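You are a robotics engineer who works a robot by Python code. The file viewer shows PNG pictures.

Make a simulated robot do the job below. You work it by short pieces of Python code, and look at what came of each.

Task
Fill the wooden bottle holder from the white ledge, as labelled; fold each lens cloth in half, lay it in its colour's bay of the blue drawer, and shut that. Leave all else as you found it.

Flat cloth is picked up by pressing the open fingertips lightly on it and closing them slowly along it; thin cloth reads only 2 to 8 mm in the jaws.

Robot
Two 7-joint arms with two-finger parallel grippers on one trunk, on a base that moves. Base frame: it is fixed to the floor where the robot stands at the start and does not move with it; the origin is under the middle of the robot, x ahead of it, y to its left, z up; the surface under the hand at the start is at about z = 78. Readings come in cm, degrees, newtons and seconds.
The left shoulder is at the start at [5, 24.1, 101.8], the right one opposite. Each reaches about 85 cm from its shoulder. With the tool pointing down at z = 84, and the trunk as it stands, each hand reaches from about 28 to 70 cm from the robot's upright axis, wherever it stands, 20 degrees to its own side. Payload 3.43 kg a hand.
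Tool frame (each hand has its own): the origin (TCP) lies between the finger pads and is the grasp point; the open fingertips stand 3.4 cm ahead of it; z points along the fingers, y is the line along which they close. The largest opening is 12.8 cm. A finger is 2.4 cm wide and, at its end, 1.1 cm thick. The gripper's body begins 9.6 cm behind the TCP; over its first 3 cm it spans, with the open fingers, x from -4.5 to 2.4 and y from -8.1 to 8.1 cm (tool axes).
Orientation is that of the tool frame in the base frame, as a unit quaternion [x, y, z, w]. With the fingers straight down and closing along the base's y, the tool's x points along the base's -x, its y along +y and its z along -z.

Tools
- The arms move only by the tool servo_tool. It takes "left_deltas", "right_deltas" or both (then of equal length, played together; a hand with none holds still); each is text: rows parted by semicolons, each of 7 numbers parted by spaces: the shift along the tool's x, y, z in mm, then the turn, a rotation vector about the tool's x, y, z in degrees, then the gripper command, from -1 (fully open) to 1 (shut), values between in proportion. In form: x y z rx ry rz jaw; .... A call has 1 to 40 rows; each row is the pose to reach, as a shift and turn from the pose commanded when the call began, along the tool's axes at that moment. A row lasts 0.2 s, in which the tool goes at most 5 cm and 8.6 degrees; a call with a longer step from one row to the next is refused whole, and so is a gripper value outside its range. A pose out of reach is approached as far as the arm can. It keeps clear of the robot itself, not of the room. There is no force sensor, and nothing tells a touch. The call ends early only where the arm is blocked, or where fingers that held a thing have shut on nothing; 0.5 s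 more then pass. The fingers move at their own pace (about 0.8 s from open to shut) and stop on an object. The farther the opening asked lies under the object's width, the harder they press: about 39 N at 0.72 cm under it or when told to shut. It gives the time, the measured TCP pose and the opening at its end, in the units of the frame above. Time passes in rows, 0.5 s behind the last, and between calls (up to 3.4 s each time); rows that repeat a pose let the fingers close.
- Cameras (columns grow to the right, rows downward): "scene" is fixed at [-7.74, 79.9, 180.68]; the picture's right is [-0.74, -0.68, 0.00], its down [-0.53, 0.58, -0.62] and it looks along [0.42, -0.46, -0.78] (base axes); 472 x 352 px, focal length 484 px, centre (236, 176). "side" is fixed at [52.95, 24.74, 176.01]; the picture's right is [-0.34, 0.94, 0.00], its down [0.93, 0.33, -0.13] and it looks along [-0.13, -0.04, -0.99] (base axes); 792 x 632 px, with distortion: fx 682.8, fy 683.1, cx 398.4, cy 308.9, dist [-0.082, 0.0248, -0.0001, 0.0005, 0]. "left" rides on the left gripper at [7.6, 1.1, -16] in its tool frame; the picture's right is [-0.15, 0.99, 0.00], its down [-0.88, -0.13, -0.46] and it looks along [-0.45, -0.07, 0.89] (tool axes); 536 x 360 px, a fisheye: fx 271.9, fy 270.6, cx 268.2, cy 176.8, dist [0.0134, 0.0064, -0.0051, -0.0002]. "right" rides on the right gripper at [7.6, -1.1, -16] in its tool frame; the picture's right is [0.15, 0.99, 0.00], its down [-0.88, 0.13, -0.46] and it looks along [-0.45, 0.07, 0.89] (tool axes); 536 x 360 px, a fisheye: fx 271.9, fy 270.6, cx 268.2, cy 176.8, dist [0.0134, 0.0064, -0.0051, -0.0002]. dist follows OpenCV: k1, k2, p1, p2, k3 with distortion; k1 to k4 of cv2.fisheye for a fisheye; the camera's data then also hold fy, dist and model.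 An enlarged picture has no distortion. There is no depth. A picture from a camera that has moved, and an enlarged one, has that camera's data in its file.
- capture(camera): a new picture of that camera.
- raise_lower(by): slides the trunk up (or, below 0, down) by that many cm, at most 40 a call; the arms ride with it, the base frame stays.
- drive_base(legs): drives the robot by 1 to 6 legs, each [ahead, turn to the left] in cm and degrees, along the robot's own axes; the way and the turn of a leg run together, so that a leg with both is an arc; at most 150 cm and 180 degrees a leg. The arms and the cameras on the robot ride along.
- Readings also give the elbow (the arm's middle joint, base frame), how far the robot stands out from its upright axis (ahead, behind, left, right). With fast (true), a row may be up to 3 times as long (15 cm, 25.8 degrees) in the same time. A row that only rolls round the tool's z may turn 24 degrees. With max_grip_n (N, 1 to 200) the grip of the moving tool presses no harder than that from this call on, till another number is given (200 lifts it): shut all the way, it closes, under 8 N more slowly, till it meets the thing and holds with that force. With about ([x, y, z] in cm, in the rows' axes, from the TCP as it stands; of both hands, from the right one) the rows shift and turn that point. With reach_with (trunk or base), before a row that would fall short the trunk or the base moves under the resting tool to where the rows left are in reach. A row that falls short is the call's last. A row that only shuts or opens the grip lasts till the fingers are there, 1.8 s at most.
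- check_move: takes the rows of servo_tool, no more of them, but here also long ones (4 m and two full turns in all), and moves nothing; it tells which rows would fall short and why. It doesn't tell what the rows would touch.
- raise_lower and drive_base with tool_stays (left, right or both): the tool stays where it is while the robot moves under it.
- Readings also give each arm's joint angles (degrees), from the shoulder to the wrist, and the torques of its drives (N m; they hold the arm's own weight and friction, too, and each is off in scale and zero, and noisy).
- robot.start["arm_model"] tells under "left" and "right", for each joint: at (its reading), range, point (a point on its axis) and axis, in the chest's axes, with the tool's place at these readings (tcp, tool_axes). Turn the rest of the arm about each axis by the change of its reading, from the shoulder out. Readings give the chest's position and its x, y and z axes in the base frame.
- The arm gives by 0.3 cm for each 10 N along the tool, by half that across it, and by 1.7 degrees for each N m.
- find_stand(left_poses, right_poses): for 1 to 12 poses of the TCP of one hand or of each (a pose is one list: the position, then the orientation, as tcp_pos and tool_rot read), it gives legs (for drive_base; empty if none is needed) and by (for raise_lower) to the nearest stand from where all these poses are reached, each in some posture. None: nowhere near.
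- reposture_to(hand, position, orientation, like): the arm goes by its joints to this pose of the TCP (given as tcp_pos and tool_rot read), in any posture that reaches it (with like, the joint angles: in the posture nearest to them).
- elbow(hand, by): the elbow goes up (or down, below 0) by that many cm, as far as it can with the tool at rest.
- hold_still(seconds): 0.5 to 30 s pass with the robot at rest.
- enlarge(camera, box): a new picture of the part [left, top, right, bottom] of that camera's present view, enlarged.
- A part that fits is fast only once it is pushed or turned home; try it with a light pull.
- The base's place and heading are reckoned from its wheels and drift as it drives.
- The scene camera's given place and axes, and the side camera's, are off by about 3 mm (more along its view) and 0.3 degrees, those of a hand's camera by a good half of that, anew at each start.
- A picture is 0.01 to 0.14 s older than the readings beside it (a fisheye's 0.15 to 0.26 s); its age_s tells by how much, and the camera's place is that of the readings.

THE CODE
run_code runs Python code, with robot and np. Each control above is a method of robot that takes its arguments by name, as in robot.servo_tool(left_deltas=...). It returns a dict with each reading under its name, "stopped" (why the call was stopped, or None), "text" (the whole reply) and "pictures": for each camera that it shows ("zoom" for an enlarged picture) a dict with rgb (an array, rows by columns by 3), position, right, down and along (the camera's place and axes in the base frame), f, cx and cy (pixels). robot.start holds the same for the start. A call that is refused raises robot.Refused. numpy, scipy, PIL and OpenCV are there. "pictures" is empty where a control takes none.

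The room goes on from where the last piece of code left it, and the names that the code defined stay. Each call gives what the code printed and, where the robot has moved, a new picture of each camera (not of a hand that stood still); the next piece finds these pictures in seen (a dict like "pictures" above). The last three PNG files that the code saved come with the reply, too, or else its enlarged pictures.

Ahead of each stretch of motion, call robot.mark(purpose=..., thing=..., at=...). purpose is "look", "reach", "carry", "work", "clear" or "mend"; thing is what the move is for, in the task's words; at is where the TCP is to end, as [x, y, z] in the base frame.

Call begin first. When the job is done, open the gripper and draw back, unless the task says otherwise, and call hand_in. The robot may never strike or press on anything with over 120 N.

Request:
begin()

```text
The code runs in /workdir/runs/start0.
clock: 0.0
left_tcp_pos: [43.16, 8.96, 94.44]
left_tool_rot: [-0.001, 1.0, 0.0, 0.001]
left_opening: 12.79
left_joint angles: [112.2, 26.5, -88.8, 95.1, -69.1, 99.0, -109.4]
left_joint torques: [11.57, -0.23, 5.4, -1.75, 0.02, -0.35, -0.04]
left_elbow: [31.5, 36.2, 112.6]
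right_tcp_pos: [38.17, -27.55, 92.68]
right_tool_rot: [0.002, 1.0, 0.0, 0.0]
right_opening: 12.79
right_joint angles: [95.7, 59.7, -68.3, 114.5, -75.5, 112.7, -121.5]
right_joint torques: [9.99, -1.09, 6.9, -1.89, 0.21, 0.13, -0.04]
right_elbow: [22.1, -49.9, 104.2]
trunk travel left (down, up): [-18.9, 21.2]
robot x, y, heading: [0.0, -0.41, -0.3]
stands out: [48.0, 28.0, 42.0, 57.0]
chest position: [0.0, 0.0, 101.76]
chest axes: [[1.0, 0.0, 0.0], [0.0, 1.0, 0.0], [0.0, 0.0, 1.0]]
at 0 s; pictures: scene, right, left, side
```

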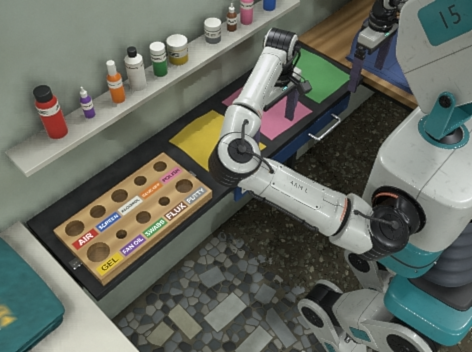

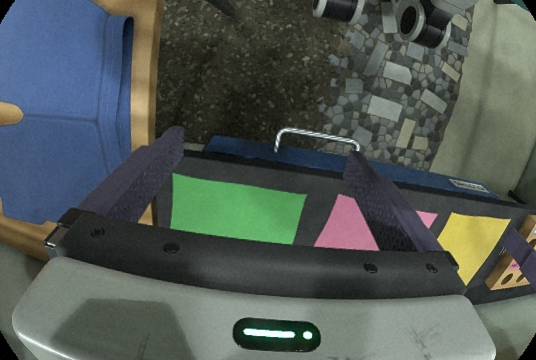

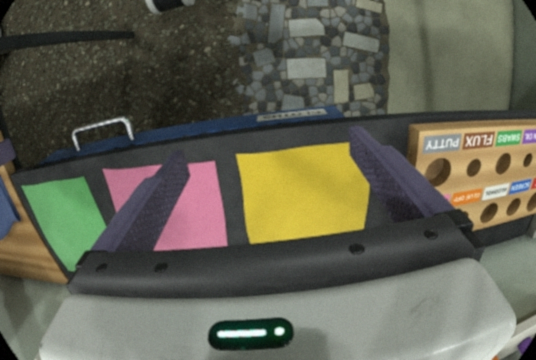

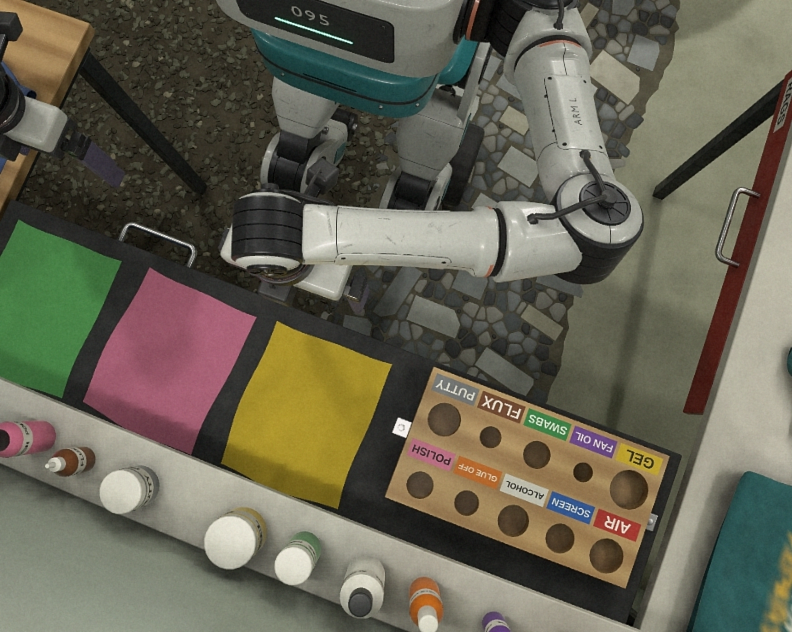

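```python
import json, cv2
from PIL import Image
s=robot.start
for k,v in s.items():
    if k=='pictures':
        for c,p in v.items():
            print(c,{a:(b if a!='rgb' else b.shape) for a,b in p.items()})
    elif k!='text': print(k,v)
print([m for m in dir(robot) if not m.startswith('_')])
r=robot.enlarge(camera='scene',box=[0,40,160,160])
r=robot.enlarge(camera='scene',box=[140,0,300,120])
r=robot.enlarge(camera='scene',box=[40,140,230,300])
print(r['text'])
```

```text
stopped None
clock 0.0
left_tcp_pos [43.16, 8.96, 94.44]
left_tool_rot [-0.001, 1.0, 0.0, 0.001]
left_opening 12.79
left_joint angles [112.2, 26.5, -88.8, 95.1, -69.1, 99.0, -109.4]
left_joint torques [11.57, -0.23, 5.4, -1.75, 0.02, -0.35, -0.04]
left_elbow [31.5, 36.2, 112.6]
right_tcp_pos [38.17, -27.55, 92.68]
right_tool_rot [0.002, 1.0, 0.0, 0.0]
right_opening 12.79
right_joint angles [95.7, 59.7, -68.3, 114.5, -75.5, 112.7, -121.5]
right_joint torques [9.99, -1.09, 6.9, -1.89, 0.21, 0.13, -0.04]
right_elbow [22.1, -49.9, 104.2]
trunk travel left (down, up) [-18.9, 21.2]
robot x, y, heading [0.0, -0.41, -0.3]
stands out [48.0, 28.0, 42.0, 57.0]
chest position [0.0, 0.0, 101.76]
chest axes [[1.0, 0.0, 0.0], [0.0, 1.0, 0.0], [0.0, 0.0, 1.0]]
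scene {'position': array([ -7.74,  79.9 , 180.68]), 'right': array([-0.7364, -0.6765,  0.    ]), 'down': array([-0.5284,  0.5752, -0.6245]), 'along': array([ 0.4225, -0.4599, -0.7811]), 'f': 483.6, 'cx': 236.0, 'cy': 176.0, 'age_s': 0.07, 'rgb': (352, 472, 3)}
right {'position': array([ 30.63, -28.75, 108.65]), 'right': array([-1.447e-01,  9.895e-01,  6.000e-04]), 'down': array([0.881 , 0.1286, 0.4553]), 'along': array([ 0.4504,  0.0664, -0.8903]), 'f': 271.9, 'cx': 268.2, 'cy': 176.8, 'fy': 270.6, 'dist': array([ 0.0134,  0.0064, -0.0051, -0.0002]), 'model': 'fisheye', 'age_s': 0.179, 'rgb': (360, 536, 3)}
left {'position': array([ 35.59,  10.08, 110.31]), 'right': array([1.435e-01, 9.897e-01, 6.000e-04]), 'down': array([ 0.8806, -0.128 ,  0.4562]), 'along': array([ 0.4516, -0.0649, -0.8899]), 'f': 271.9, 'cx': 268.2, 'cy': 176.8, 'fy': 270.6, 'dist': array([ 0.0134,  0.0064, -0.0051, -0.0002]), 'model': 'fisheye', 'age_s': 0.188, 'rgb': (360, 536, 3)}
side {'position': array([ 52.95,  24.74, 176.01]), 'right': array([-0.3373,  0.9414,  0.    ]), 'down': array([ 0.933 ,  0.3343, -0.1331]), 'along': array([-0.1253, -0.0449, -0.9911]), 'f': 682.8, 'cx': 398.4, 'cy': 308.9, 'fy': 683.1, 'dist': array([-0.082 ,  0.0248, -0.0001,  0.0005,  0.    ]), 'model': 'radial', 'age_s': 0.062, 'rgb': (632, 792, 3)}
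arm_model {'left': {'at': [112.18, 26.5, -88.79, 95.11, -69.15, 99.0, -109.41], 'range': [[-66.0, 170.0], [-23.0, 147.0], [-147.0, 147.0], [2.0, 144.0], [-164.0, 164.0], [-115.0, 115.0], [-172.0, 172.0]], 'point': [[5.0, 17.67, 0.0], [5.0, 24.11, 0.0], [12.71, 28.26, 3.14], [31.5, 36.16, 10.85], [36.39, 27.95, 13.07], [43.11, 8.96, 16.27], [43.12, 8.96, 10.77]], 'axis': [[0.0, -1.0, 0.0], [-0.3776, 0.0, 0.926], [-0.8287, -0.4462, -0.3379], [0.3862, -0.0189, -0.9222], [-0.3296, 0.9309, -0.1572], [0.9426, 0.334, 0.0019], [-0.002, 0.0001, 1.0]], 'slides': [False, False, False, False, False, False, False], 'tcp': [43.16, 8.96, -7.33], 'tool_axes': [[-1.0, -0.0017, -0.002], [-0.0017, 1.0, -0.0001], [0.002, -0.0001, -1.0]]}, 'right': {'at': [95.73, 59.66, -68.31, 114.55, -75.48, 112.72, -121.48], 'range': [[-66.0, 170.0], [-23.0, 147.0], [-147.0, 147.0], [2.0, 144.0], [-164.0, 164.0], [-115.0, 115.0], [-172.0, 172.0]], 'point': [[5.0, -17.68, 0.0], [5.0, -24.12, 0.0], [9.67, -32.14, 0.47], [22.1, -49.93, 2.46], [28.29, -43.57, 6.63], [38.15, -27.55, 14.52], [38.16, -27.55, 9.02]], 'axis': [[0.0, -1.0, 0.0], [0.0999, 0.0, -0.995], [0.5026, -0.863, 0.0505], [-0.4102, -0.1867, 0.8927], [0.4834, 0.7855, 0.3864], [-0.8515, 0.5244, -0.0007], [0.0007, -0.0002, -1.0]], 'slides': [False, False, False, False, False, False, False], 'tcp': [38.17, -27.55, -9.08], 'tool_axes': [[-1.0, 0.0026, -0.0007], [0.0026, 1.0, -0.0002], [0.0007, -0.0002, -1.0]]}}
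['Refused', 'start']
2.20 times; it has an f, cx and cy of its own
at 0 s; pictures: 002_zoom.png, 003_zoom.png, 004_zoom.png
```

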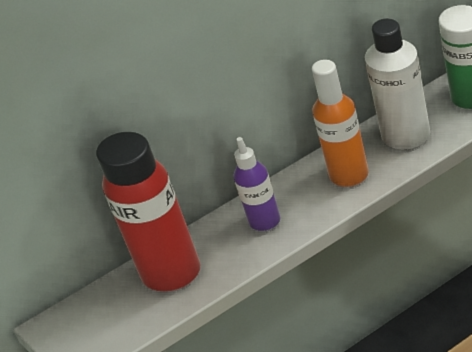

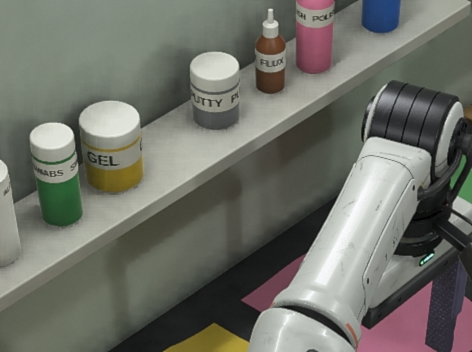

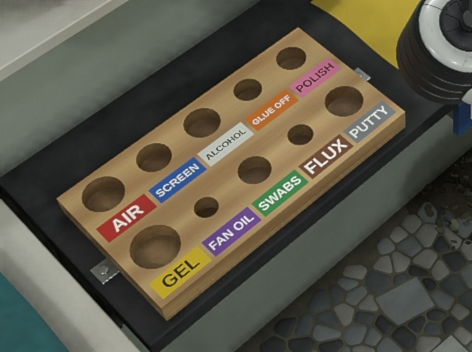

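```python
from scipy.spatial.transform import Rotation as R
from scipy.optimize import least_squares
def ray(p,u,v):
    m=p.get('model')
    if m=='fisheye':
        K=np.array([[p['f'],0,p['cx']],[0,p['fy'],p['cy']],[0,0,1.]])
        xy=cv2.fisheye.undistortPoints(np.array([[[u,v]]],float),K,np.array(p['dist'],float))[0,0]
    elif m=='radial':
        K=np.array([[p['f'],0,p['cx']],[0,p['fy'],p['cy']],[0,0,1.]])
        xy=cv2.undistortPoints(np.array([[[u,v]]],float),K,np.array(p['dist'],float))[0,0]
    else:
        xy=np.array([(u-p['cx'])/p['f'],(v-p['cy'])/p.get('fy',p['f'])])
    d=xy[0]*np.array(p['right'])+xy[1]*np.array(p['down'])+np.array(p['along'])
    return np.array(p['position'],float),d/np.linalg.norm(d)
def onz(p,u,v,z):
    o,d=ray(p,u,v); return o+d*(z-o[2])/d[2]
def onx(p,u,v,x):
    o,d=ray(p,u,v); return o+d*(x-o[0])/d[0]
def proj(p,X):
    X=np.atleast_2d(np.array(X,float))-p['position']
    c=np.stack([X@p['right'],X@p['down'],X@p['along']],1)
    m=p.get('model')
    if m=='fisheye':
        r=np.hypot(c[:,0],c[:,1])+1e-12; th=np.arctan2(r,c[:,2]); k=p['dist']
        td=th*(1+k[0]*th**2+k[1]*th**4+k[2]*th**6+k[3]*th**8)
        x=c[:,0]/r*td;y=c[:,1]/r*td
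    else:
        x=c[:,0]/c[:,2];y=c[:,1]/c[:,2]
        if m=='radial':
            k1,k2,p1,p2,k3=p['dist'];r2=x*x+y*y;g=1+k1*r2+k2*r2**2+k3*r2**3
            x,y=x*g+2*p1*x*y+p2*(r2+2*x*x),y*g+p1*(r2+2*y*y)+2*p2*x*y
    return np.stack([p['cx']+p['f']*x,p['cy']+p.get('fy',p['f'])*y],1)
def tri(*obs):
    A=np.zeros((3,3));b=np.zeros(3);rs=[]
    for p,u,v in obs:
        o,d=ray(p,u,v);M=np.eye(3)-np.outer(d,d);A+=M;b+=M@o;rs.append((o,M))
    X=np.linalg.solve(A,b)
    return X,[round(float(np.linalg.norm(M@(X-o))),2) for o,M in rs]
def zoom(cam,box):
    return robot.enlarge(camera=cam,box=[int(b) for b in box])['pictures']['zoom']
def save(a,name,s=1):
    im=Image.fromarray(np.ascontiguousarray(a).astype(np.uint8))
    if s!=1: im=im.resize((int(im.width*s),int(im.height*s)),Image.BICUBIC)
    im.save(name)
S0=robot.start['pictures']
z=zoom('side',[380,340,700,600])
print({a:(b if a!='rgb' else b.shape) for a,b in z.items()})
z2=zoom('side',[0,380,280,600])
z3=zoom('side',[250,450,530,632])
```

```text
{'position': array([ 52.95,  24.74, 176.01]), 'right': array([-0.3373,  0.9414,  0.    ]), 'down': array([ 0.933 ,  0.3343, -0.1331]), 'along': array([-0.1253, -0.0449, -0.9911]), 'f': 1608.9, 'cx': 52.4, 'cy': -73.5, 'age_s': 0.062, 'rgb': (632, 792, 3)}
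at 0 s; pictures: 005_zoom.png, 006_zoom.png, 007_zoom.png
```

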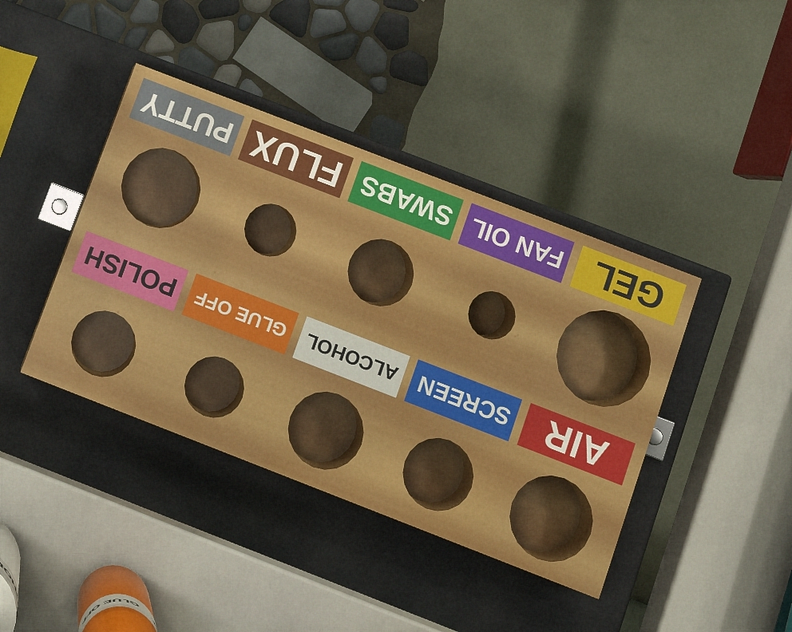

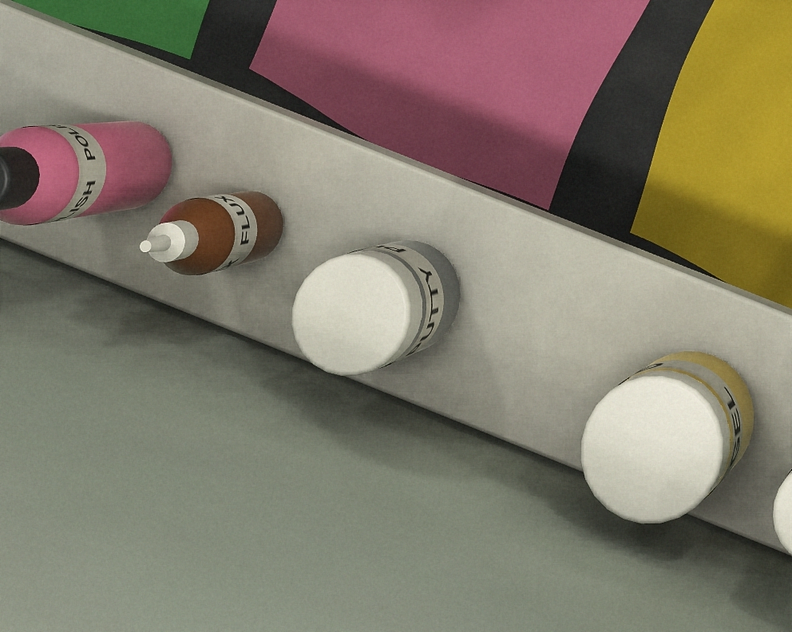

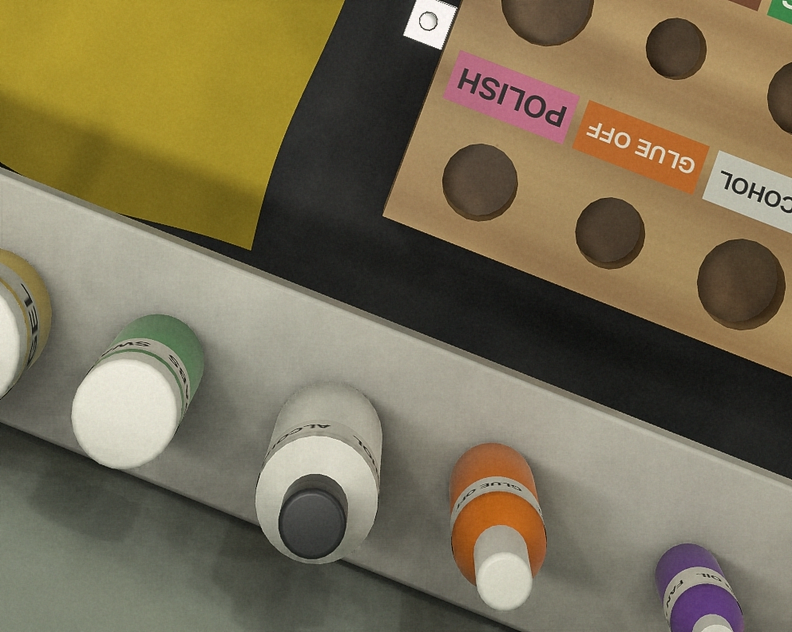

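```python
ZS_h,ZS_b1,ZS_b2=z,z2,z3
ZC_h=zoom('scene',[40,140,230,300])
ZC_b1=zoom('scene',[10,60,110,160])
ZC_b2=zoom('scene',[90,20,200,110])
ZC_b3=zoom('scene',[190,0,290,60])
save(ZC_b1['rgb'],'a.png',2);save(ZC_b2['rgb'],'b.png',2);save(ZC_b3['rgb'],'c.png',2)
```

```text
at 0 s; pictures: a.png, b.png, c.png
```

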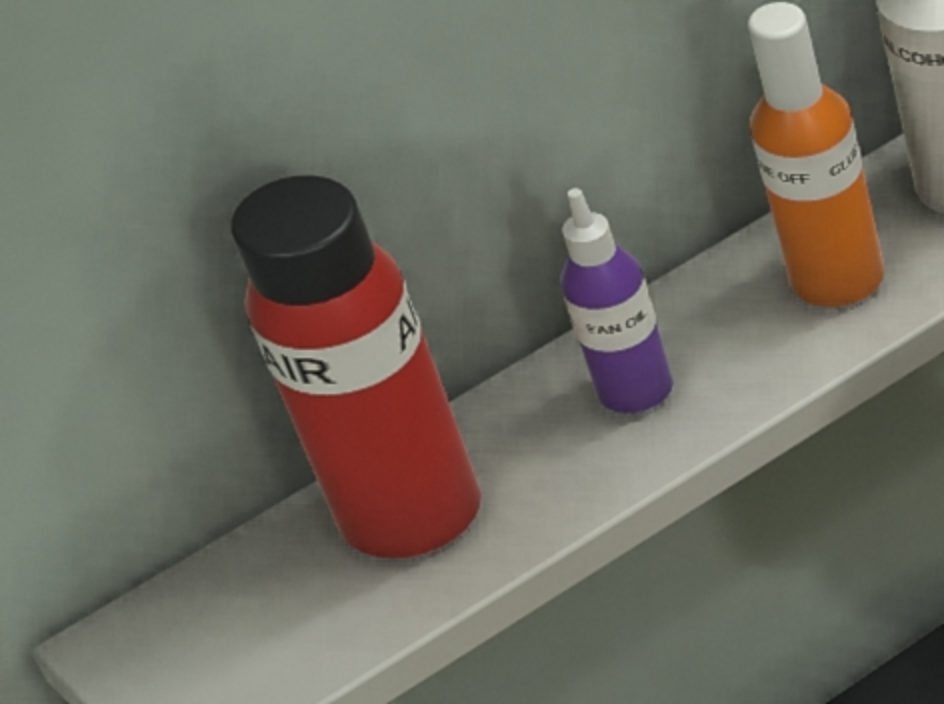

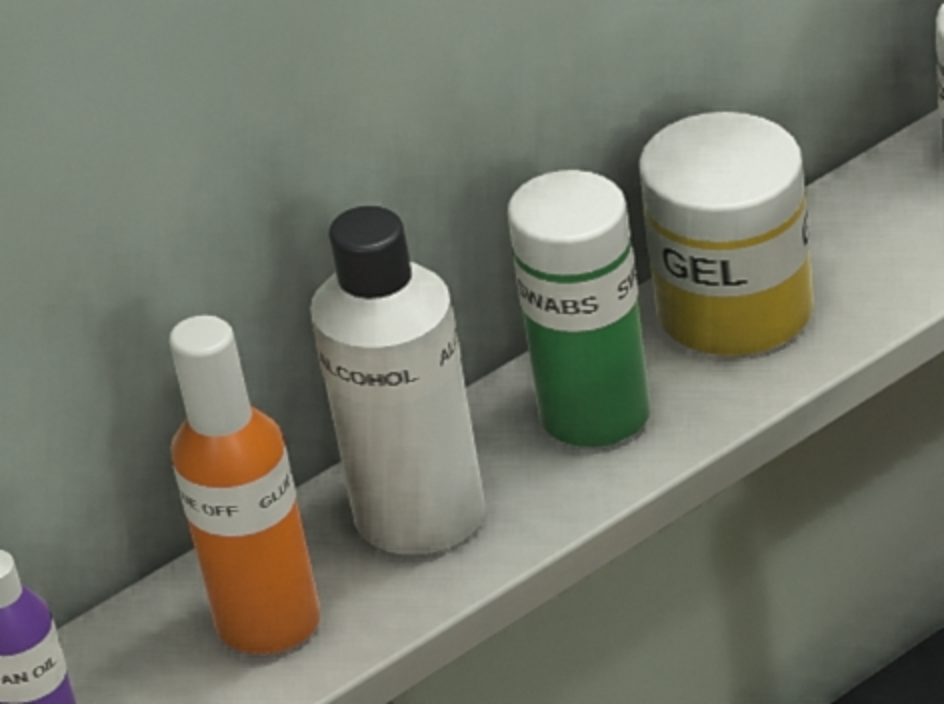

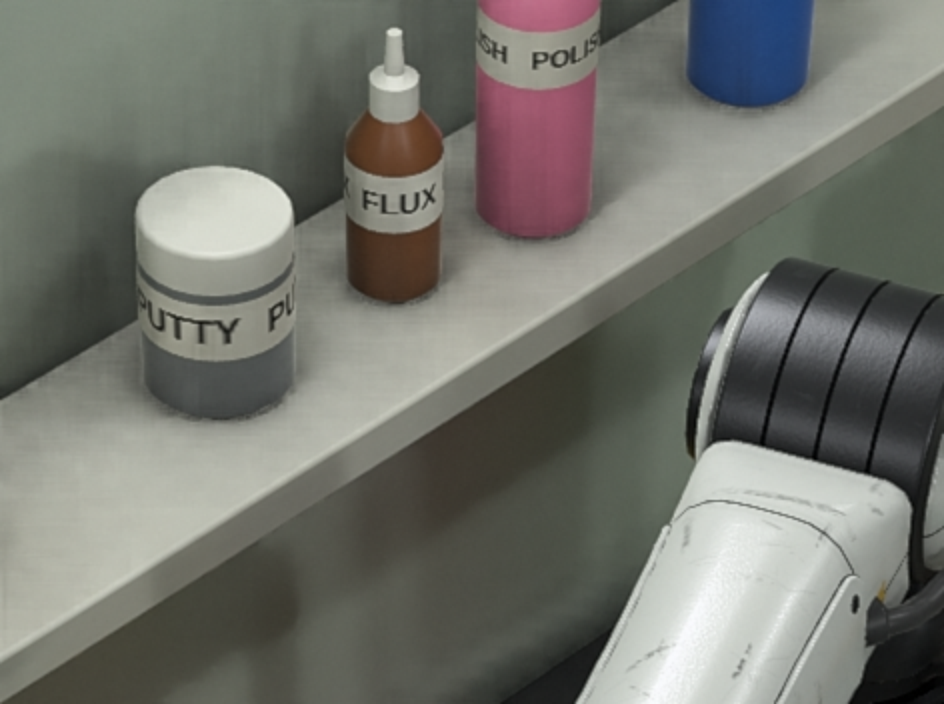

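```python
np.set_printoptions(precision=2,suppress=True,linewidth=150)
for n,a,b in [('orange',(ZC_b2,202/2,335/2),(ZS_b2,504,581)),('alc',(ZC_b2,367/2,228/2),(ZS_b2,312,523)),('swabs',(ZC_b2,567/2,205/2),(ZS_b2,123,415)),
 ('gel',(ZC_b2,720/2,160/2),(ZS_b1,652,449)),('putty',(ZC_b3,214/2,211/2),(ZS_b1,351,314)),('flux',(ZC_b3,394/2,31/2),(ZS_b1,145,246)),
 ('hc air',(ZC_h,56,197),(ZS_h,600,598)),('hc gel',(ZC_h,163,308),(ZS_h,701,278)),('hc putty',(ZC_h,406,112),(ZS_h,136,63)),('hc pol',(ZC_h,299,27),(ZS_h,21,372)),
 ('h air',(ZC_h,103.5,194),(ZS_h,551,518)),('h gel',(ZC_h,155,247),(ZS_h,603,358)),('h putty',(ZC_h,344,101),(ZS_h,160.5,188)),('h polish',(ZC_h,290.5,58),(ZS_h,103.5,343)),
 ]:
    print(n,*tri(a,b))
ZS_c1=zoom('side',[0,190,300,480]);ZS_c2=zoom('side',[180,280,440,530]);ZC_c=zoom('scene',[160,30,380,200])
save(ZS_c1['rgb'],'a.png');save(ZS_c2['rgb'],'b.png');save(ZC_c['rgb'],'c.png',2)
```

```text
orange [ 71.39  34.43 112.14] [0.47, 0.47]
alc [ 71.8   28.02 112.12] [0.48, 0.48]
swabs [ 71.51  20.94 109.28] [0.49, 0.49]
gel [ 72.11  14.18 107.09] [0.54, 0.54]
putty [ 71.51   1.89 106.61] [0.56, 0.56]
flux [ 71.11  -5.07 109.22] [0.56, 0.56]
hc air [66.98 63.   80.97] [0.69, 0.69]
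hc gel [47.93 63.3  80.61] [0.55, 0.55]
hc putty [47.26 28.26 80.48] [0.58, 0.58]
hc pol [66.31 27.9  80.6 ] [0.59, 0.59]
h air [63.76 59.18 80.61] [0.64, 0.64]
h gel [54.25 59.39 80.52] [0.65, 0.65]
h putty [53.72 32.07 80.53] [0.64, 0.64]
h polish [63.24 31.92 80.59] [0.7, 0.7]
at 0 s; pictures: a.png, b.png, c.png
```

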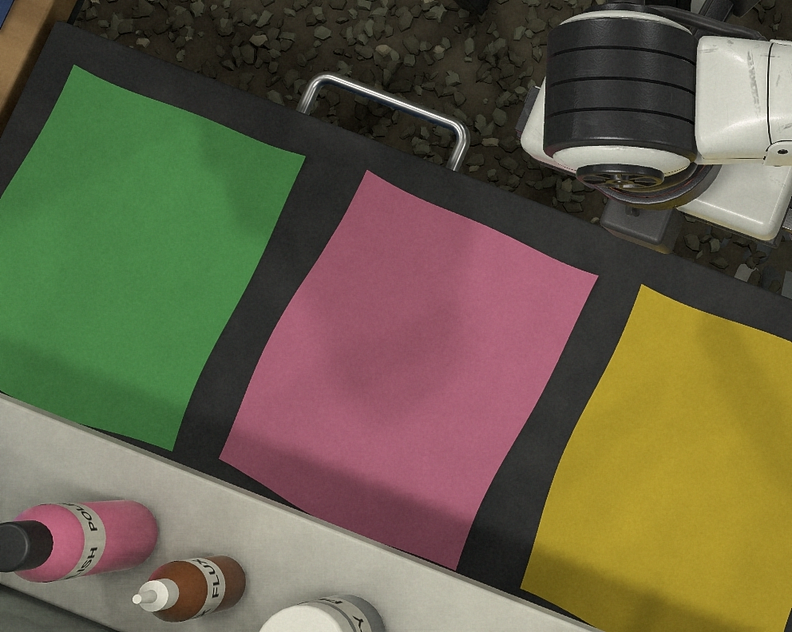

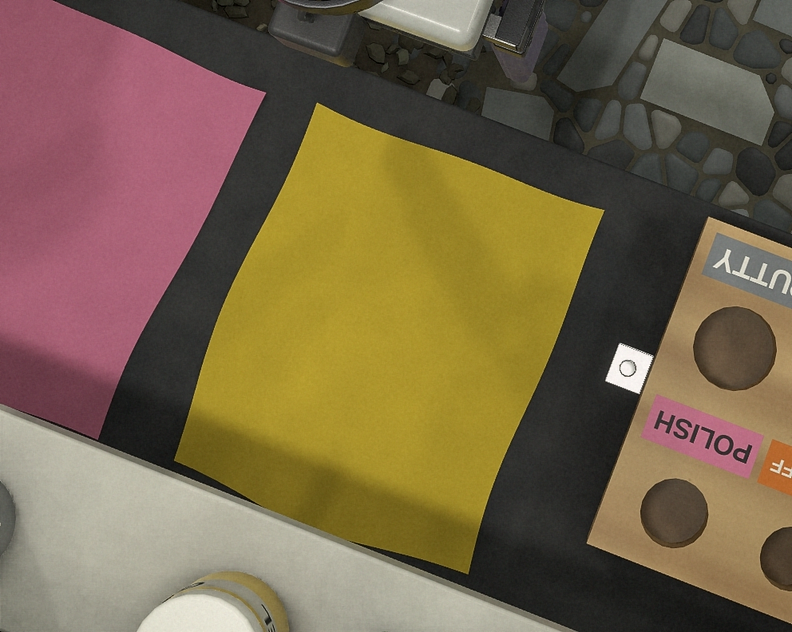

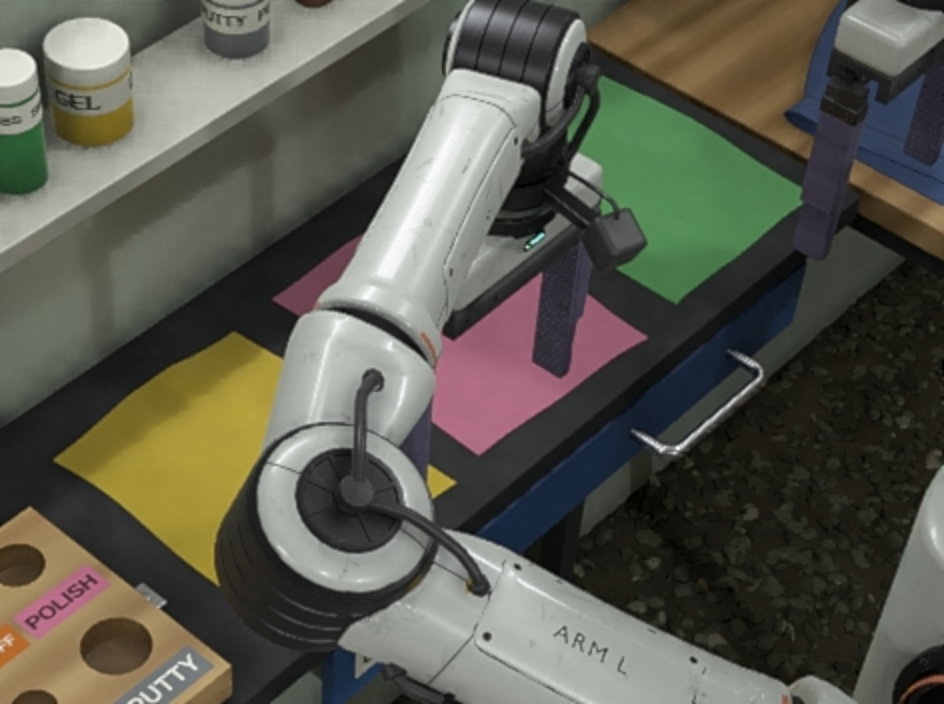

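```python
ZL1=zoom('left',[390,100,536,240]);ZL2=zoom('left',[215,110,400,260]);ZL3=zoom('left',[10,100,240,270])
print({a:(b if a!='rgb' else b.shape) for a,b in ZL1.items()})
save(ZL1['rgb'],'a.png',2);save(ZL2['rgb'],'b.png',2);save(ZL3['rgb'],'c.png',2)
```

```text
{'position': array([ 35.59,  10.08, 110.31]), 'right': array([0.14, 0.99, 0.  ]), 'down': array([ 0.88, -0.13,  0.46]), 'along': array([ 0.45, -0.06, -0.89]), 'f': 509.7, 'cx': -244.2, 'cy': 289.1, 'age_s': 0.188, 'rgb': (536, 536, 3)}
at 0 s; pictures: a.png, b.png, c.png
```

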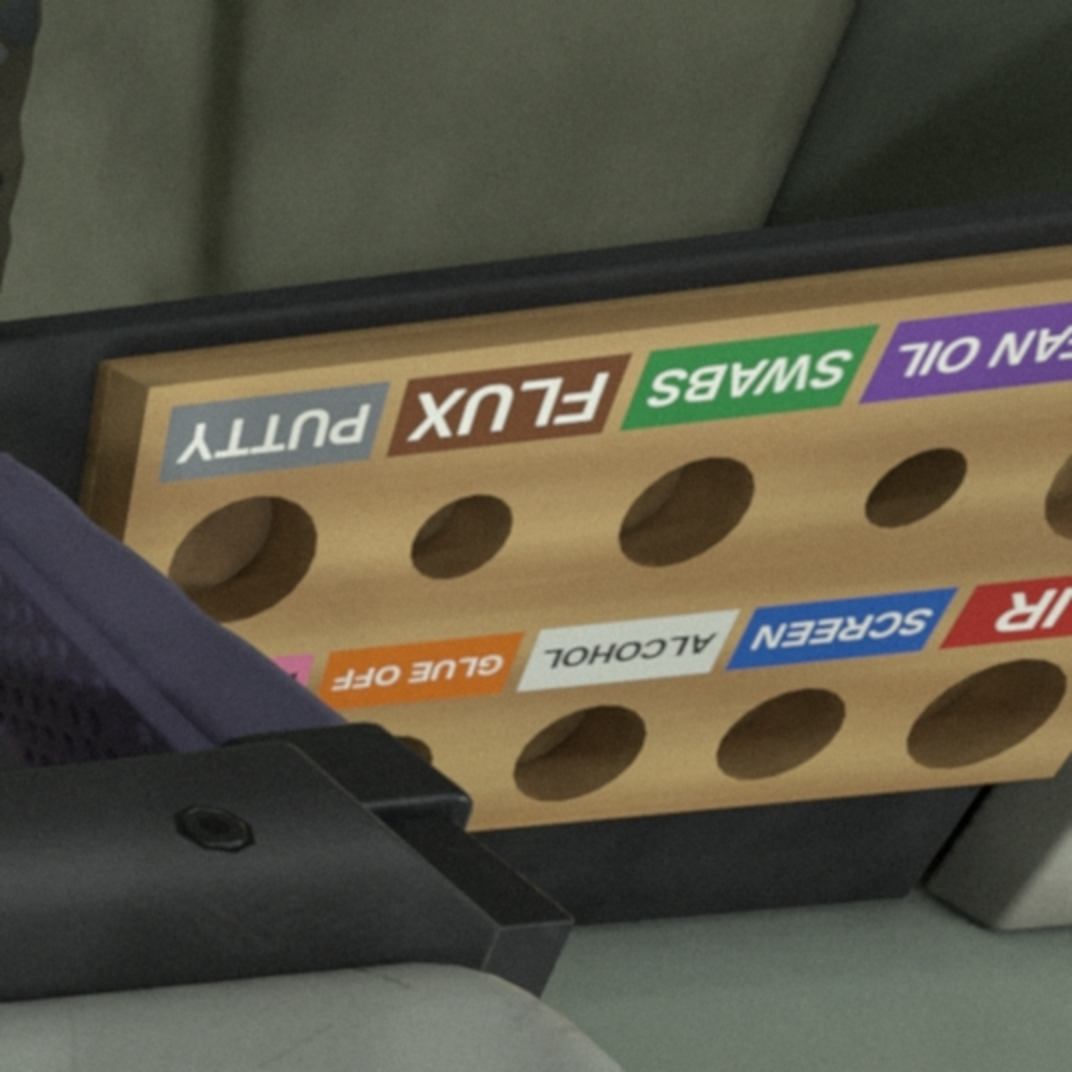

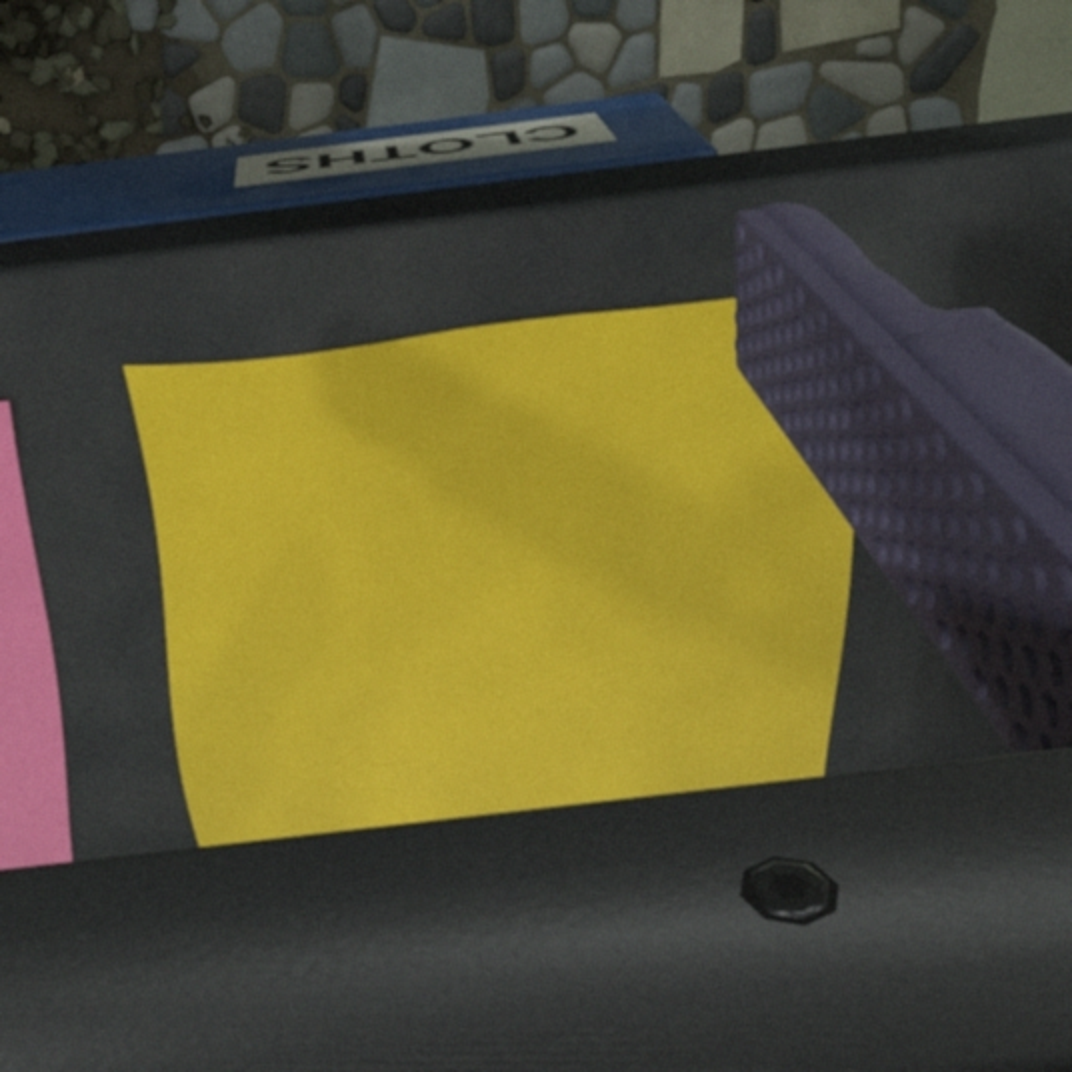

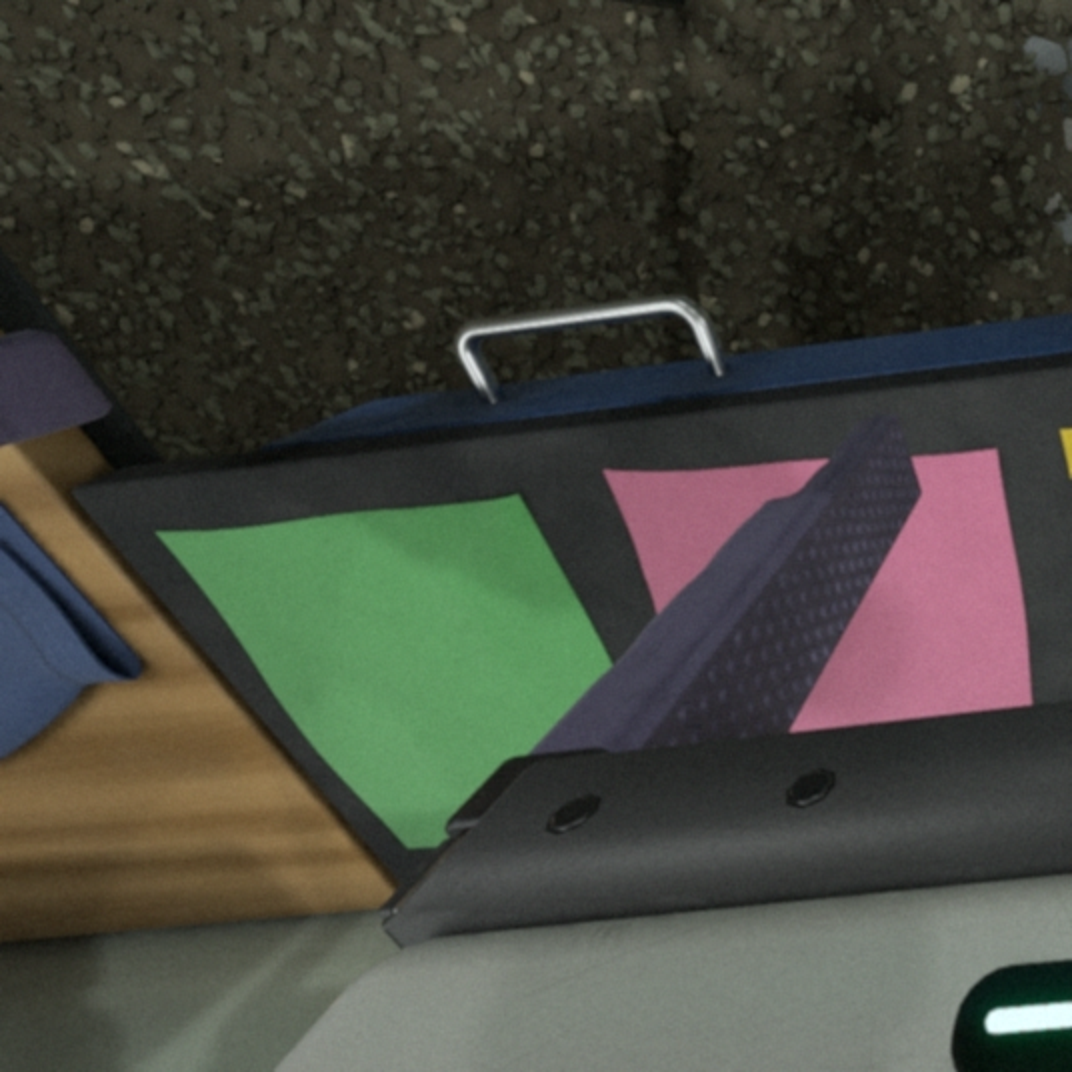

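```python
ZR1=zoom('right',[150,110,370,260]);ZR2=zoom('right',[390,160,536,310]);ZC_d=zoom('scene',[220,90,370,210])
save(ZR1['rgb'],'a.png',2);save(ZR2['rgb'],'b.png',2);save(ZC_d['rgb'],'c.png',2)
```

```text
at 0 s; pictures: a.png, b.png, c.png
```

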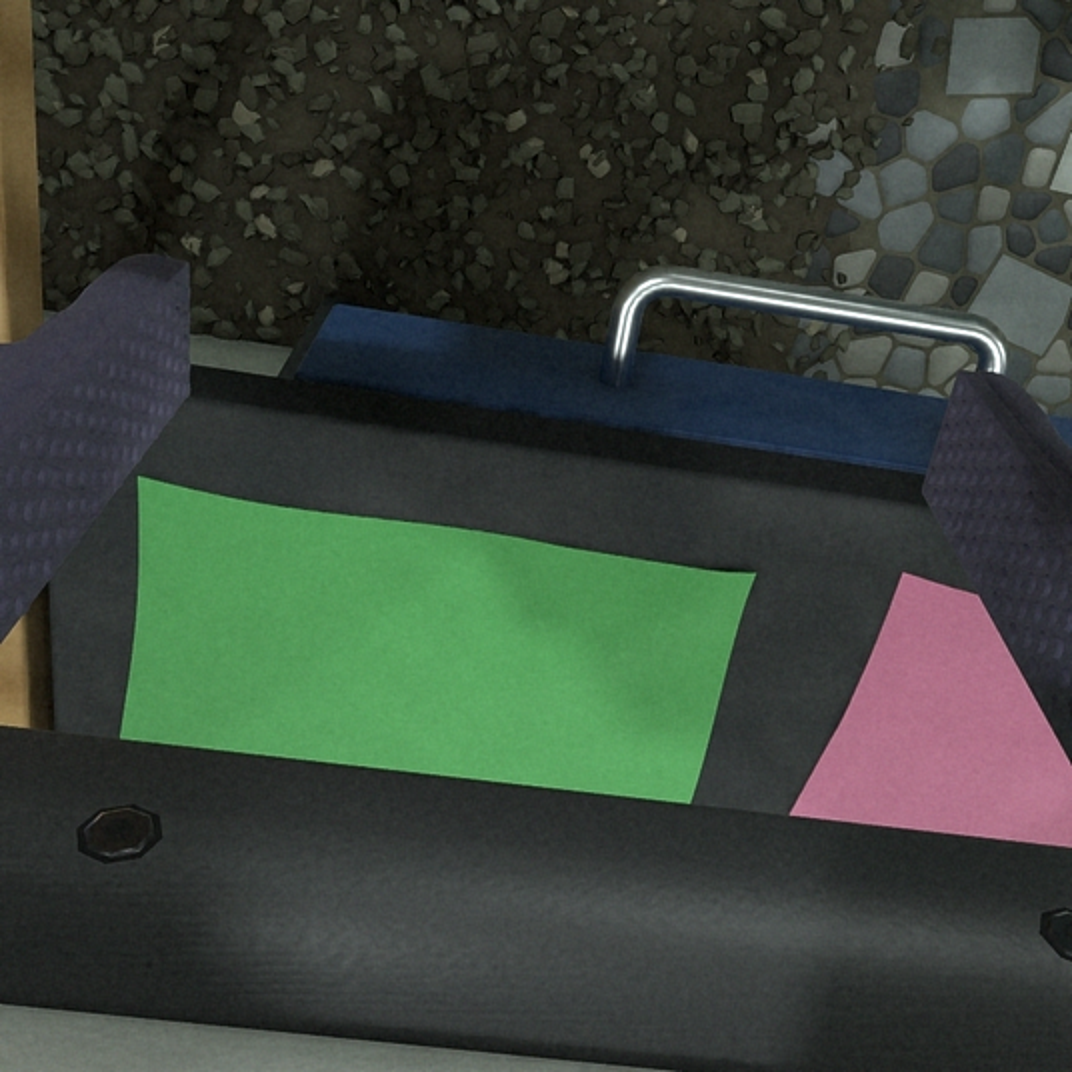

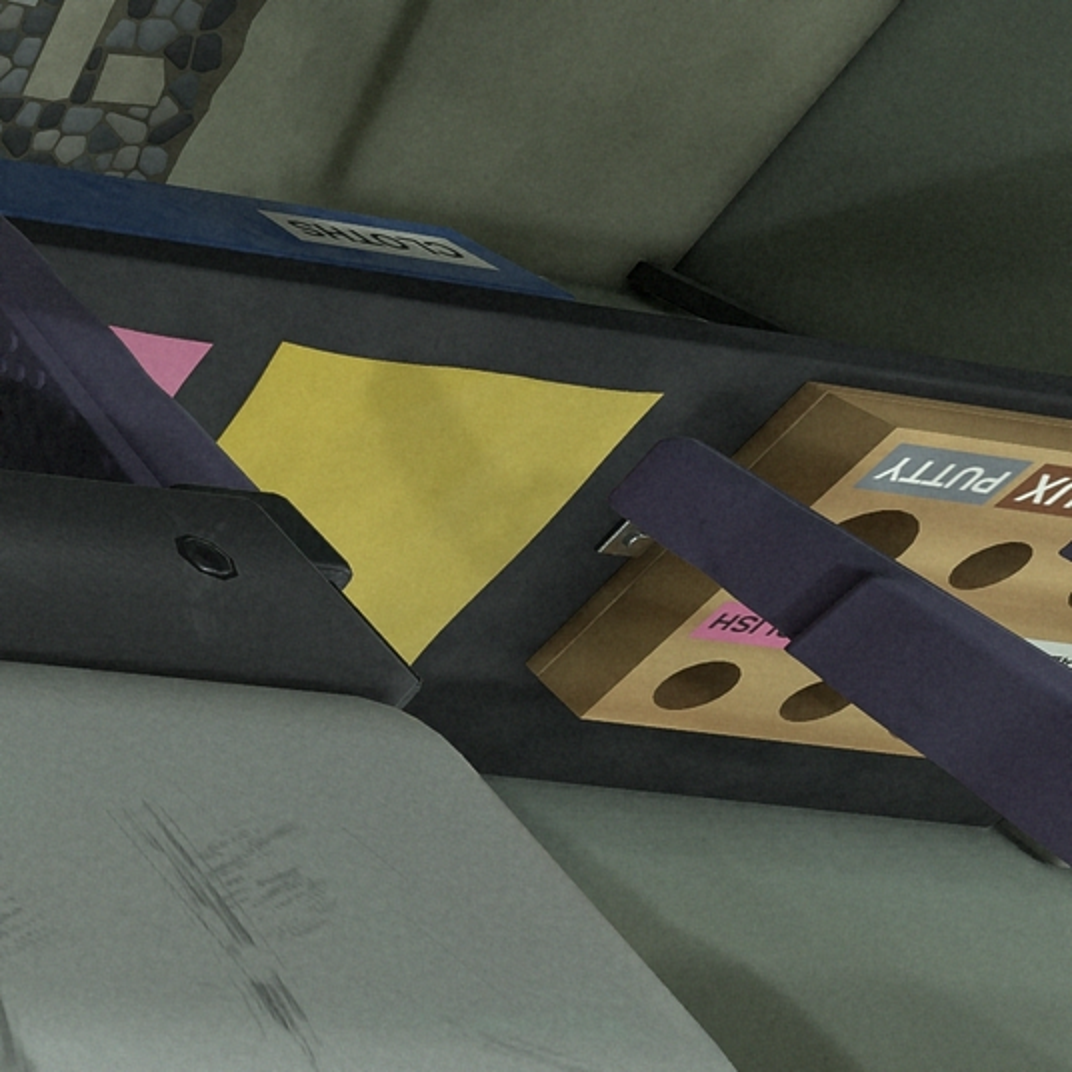

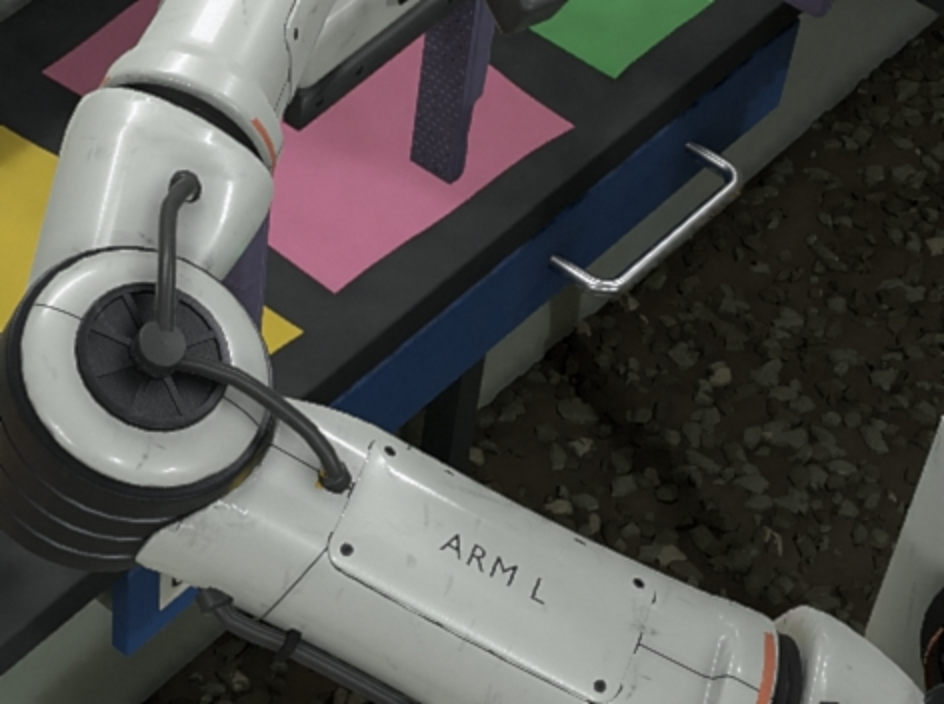

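```python
OBS=[]
def ob(name,cam,p,u,v,s=1,w=1.0): OBS.append((name,cam,p,u/s,v/s,w))
for n,l in {
'g_nr':[('side',ZS_c1,74,65,1),('left',ZL3,156,532,2),('right',ZR1,138,476,2)],
'g_nl':[('side',ZS_c1,306,156,1),('left',ZL3,520,494,2),('right',ZR1,756,573,2),('scene',ZC_c,677,303,2),('scene',ZC_d,615,78,2)],
'p_nr':[('side',ZS_c1,367,170,1),('left',ZL3,603,469,2),('right',ZR1,903,572,2),('scene',ZC_c,648,338,2),('scene',ZC_d,575,126,2)],
'p_nl':[('side',ZS_c1,599,276,1),('side',ZS_c2,266,93,1),('left',ZL3,998,449,2),('left',ZL2,9,401,2),('right',ZR2,213,344,2),('scene',ZC_c,479,455,2),('scene',ZC_d,335,293,2)],
'y_nr':[('side',ZS_c1,641,284,1),('side',ZS_c2,317,102,1),('left',ZL2,123,365,2),('left',ZL3,1060,430,2),('right',ZR2,283,342,2),('scene',ZC_c,457,483,2),('scene',ZC_d,304,331,2)],
'y_nl':[('side',ZS_c2,604,210,1),('right',ZR2,664,393,2)],
'y_fl':[('side',ZS_c2,469,574,1),('scene',ZC_c,54,460,2)],
'y_fr':[('side',ZS_c2,174,460,1),('scene',ZC_c,235,332,2)],
'hc_putty':[('side',ZS_h,136,63,1),('scene',ZC_h,406,112,1),('left',ZL1,149,386,2),('right',ZR2,896,427,2),('side',ZS_c2,709,217,1)],
'hc_pol':[('side',ZS_h,21,372,1),('scene',ZC_h,299,27,1),('right',ZR2,582,717,2),('scene',ZC_c,31,507,2)],
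'hc_air':[('side',ZS_h,600,598,1),('scene',ZC_h,56,197,1),('left',ZL1,1054,777,2)],
'h_putty':[('side',ZS_h,160.5,188,1),('scene',ZC_h,344,101,1),('left',ZL1,242,559,2)],
'h_flux':[('side',ZS_h,270.5,230,1),('scene',ZC_h,300,134.5,1),('left',ZL1,462,536,2),('right',ZR2,990,565,2)],
'h_swabs':[('side',ZS_h,380.5,272.5,1),('scene',ZC_h,254,170,1),('left',ZL1,686,511,2)],
'h_fan':[('side',ZS_h,491.5,315,1),('scene',ZC_h,205.5,207,1),('left',ZL1,916,487,2)],
'h_gel':[('side',ZS_h,603,358,1),('scene',ZC_h,155,247,1)],
'h_polish':[('side',ZS_h,103.5,343,1),('scene',ZC_h,290.5,58,1),('right',ZR2,697,685,2)],
'h_glue':[('side',ZS_h,214,387,1),('scene',ZC_h,247.5,89.5,1)],
'h_alc':[('side',ZS_h,325.5,430,1),('scene',ZC_h,202,122.5,1),('left',ZL1,580,753,2)],
'h_screen':[('side',ZS_h,438,474,1),('scene',ZC_h,154,157.5,1),('left',ZL1,781,734,2)],
'h_air':[('side',ZS_h,551,518,1),('scene',ZC_h,103.5,194,1),('left',ZL1,987,713,2)],
't_glue':[('scene',ZC_b2,202,335,2),('side',ZS_b2,504,581,1)],
't_alc':[('scene',ZC_b2,367,228,2),('side',ZS_b2,312,523,1)],
't_swabs':[('scene',ZC_b2,567,205,2),('side',ZS_b2,123,415,1)],
't_gel':[('scene',ZC_b2,720,160,2),('side',ZS_b1,652,449,1)],
't_putty':[('scene',ZC_b3,214,211,2),('side',ZS_b1,351,314,1)],
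't_flux':[('scene',ZC_b3,394,31,2),('side',ZS_b1,145,246,1)],
}.items():
    for cam,p,u,v,s in l: ob(n,cam,p,u,v,s)
CAMS=['scene','side','left','right']
CORR={c:np.zeros(6) for c in CAMS}
def corr(p,cam,c=None):
    c=CORR[cam] if c is None else c
    M=np.stack([p['right'],p['down'],p['along']],1).astype(float)
    U,_,Vt=np.linalg.svd(M);M=U@Vt
    M2=M@R.from_rotvec(np.radians(c[3:])).as_matrix()
    q=dict(p);q['position']=np.array(p['position'])+M@c[:3];q['right'],q['down'],q['along']=M2.T
    return q
def bundle(planes,verbose=True):
    names=sorted({o[0] for o in OBS})
    X0=np.array([tri(*[(corr(p,c),u,v) for n2,c,p,u,v,w in OBS if n2==n])[0] for n in names])
    ix={n:i for i,n in enumerate(names)}
    def f(x,show=False):
        cs={c:x[6*i:6*i+6] for i,c in enumerate(CAMS)};X=x[24:].reshape(-1,3);r=[]
        cache={}
        for n,c,p,u,v,w in OBS:
            if id(p) not in cache: cache[id(p)]=corr(p,c,cs[c])
            e=(proj(cache[id(p)],X[ix[n]])[0]-[u,v])*w/0.8
            if show and np.abs(e).max()>1.8: print('  big',n,c,e)
            r+=list(e)
        for c in CAMS:
            sg=np.array([.3,.3,.5,.3,.3,.3])*(1 if c in('scene','side') else .55)
            r+=list(cs[c]/sg)
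        for grp,sg in planes:
            zz=np.array([X[ix[n],2] for n in names if grp(n)]);r+=list((zz-zz.mean())/sg)
        return np.array(r)
    sol=least_squares(f,np.r_[np.concatenate([CORR[c] for c in CAMS]),X0.ravel()],loss='soft_l1',f_scale=2)
    f(sol.x,True)
    for i,c in enumerate(CAMS): CORR[c]=sol.x[6*i:6*i+6]
    P={n:sol.x[24:].reshape(-1,3)[i] for n,i in ix.items()}
    cov=np.linalg.inv(sol.jac.T@sol.jac);sd=np.sqrt(np.diag(cov))[24:].reshape(-1,3)
    if verbose:
        print('rms',np.sqrt(np.mean(sol.fun**2)))
        for c in CAMS: print(c,CORR[c])
        for n in names: print(n,P[n],sd[ix[n]])
    return P
PL=[(lambda n:n[:2] in('g_','p_','y_'),0.05),(lambda n:n[:2] in('h_','hc'),0.02)]
P=bundle(PL)
```

```text
rms 0.3949570788184404
scene [ 0.14  0.01 -0.06  0.19  0.49 -0.33]
side [-0.1   0.1  -0.19  0.01 -0.04 -0.06]
left [-0.    0.06 -0.06 -0.04  0.09 -0.01]
right [ 0.06 -0.06  0.11  0.07 -0.02  0.07]
g_nl [ 47.89 -20.97  77.93] [0.16 0.14 0.22]
g_nr [ 47.33 -38.82  77.89] [0.17 0.19 0.23]
h_air [63.44 58.57 80.75] [0.21 0.23 0.22]
h_alc [63.2  44.93 80.75] [0.2  0.19 0.22]
h_fan [53.83 51.96 80.75] [0.19 0.21 0.22]
h_flux [53.56 38.33 80.75] [0.18 0.17 0.22]
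h_gel [53.95 58.75 80.75] [0.2  0.23 0.22]
h_glue [63.1  38.12 80.75] [0.2  0.18 0.22]
h_polish [62.94 31.31 80.75] [0.19 0.17 0.22]
h_putty [53.43 31.49 80.75] [0.17 0.16 0.22]
h_screen [63.33 51.76 80.75] [0.21 0.21 0.22]
h_swabs [53.69 45.14 80.75] [0.18 0.19 0.22]
hc_air [66.75 62.43 80.75] [0.22 0.25 0.22]
hc_pol [66.04 27.35 80.75] [0.2  0.16 0.22]
hc_putty [47.04 27.71 80.75] [0.16 0.15 0.22]
p_nl [48.81  1.17 77.93] [0.16 0.12 0.22]
p_nr [ 47.3  -16.66  77.87] [0.16 0.14 0.22]
t_alc [ 71.6   27.6  112.33] [0.19 0.16 0.19]
t_flux [ 70.95  -5.57 109.48] [0.19 0.15 0.2 ]
t_gel [ 71.9   13.73 107.34] [0.19 0.14 0.2 ]
t_glue [ 71.18  34.   112.32] [0.19 0.17 0.19]
t_putty [ 71.32   1.41 106.88] [0.19 0.14 0.2 ]
t_swabs [ 71.31  20.5  109.51] [0.19 0.15 0.19]
y_fl [70.27 21.77 77.9 ] [0.21 0.16 0.23]
y_fr [70.06  3.87 77.9 ] [0.2  0.14 0.23]
y_nl [48.53 21.98 77.89] [0.17 0.15 0.22]
y_nr [48.31  4.11 77.89] [0.16 0.12 0.22]
at 0 s; pictures: none, as the robot has not moved
```

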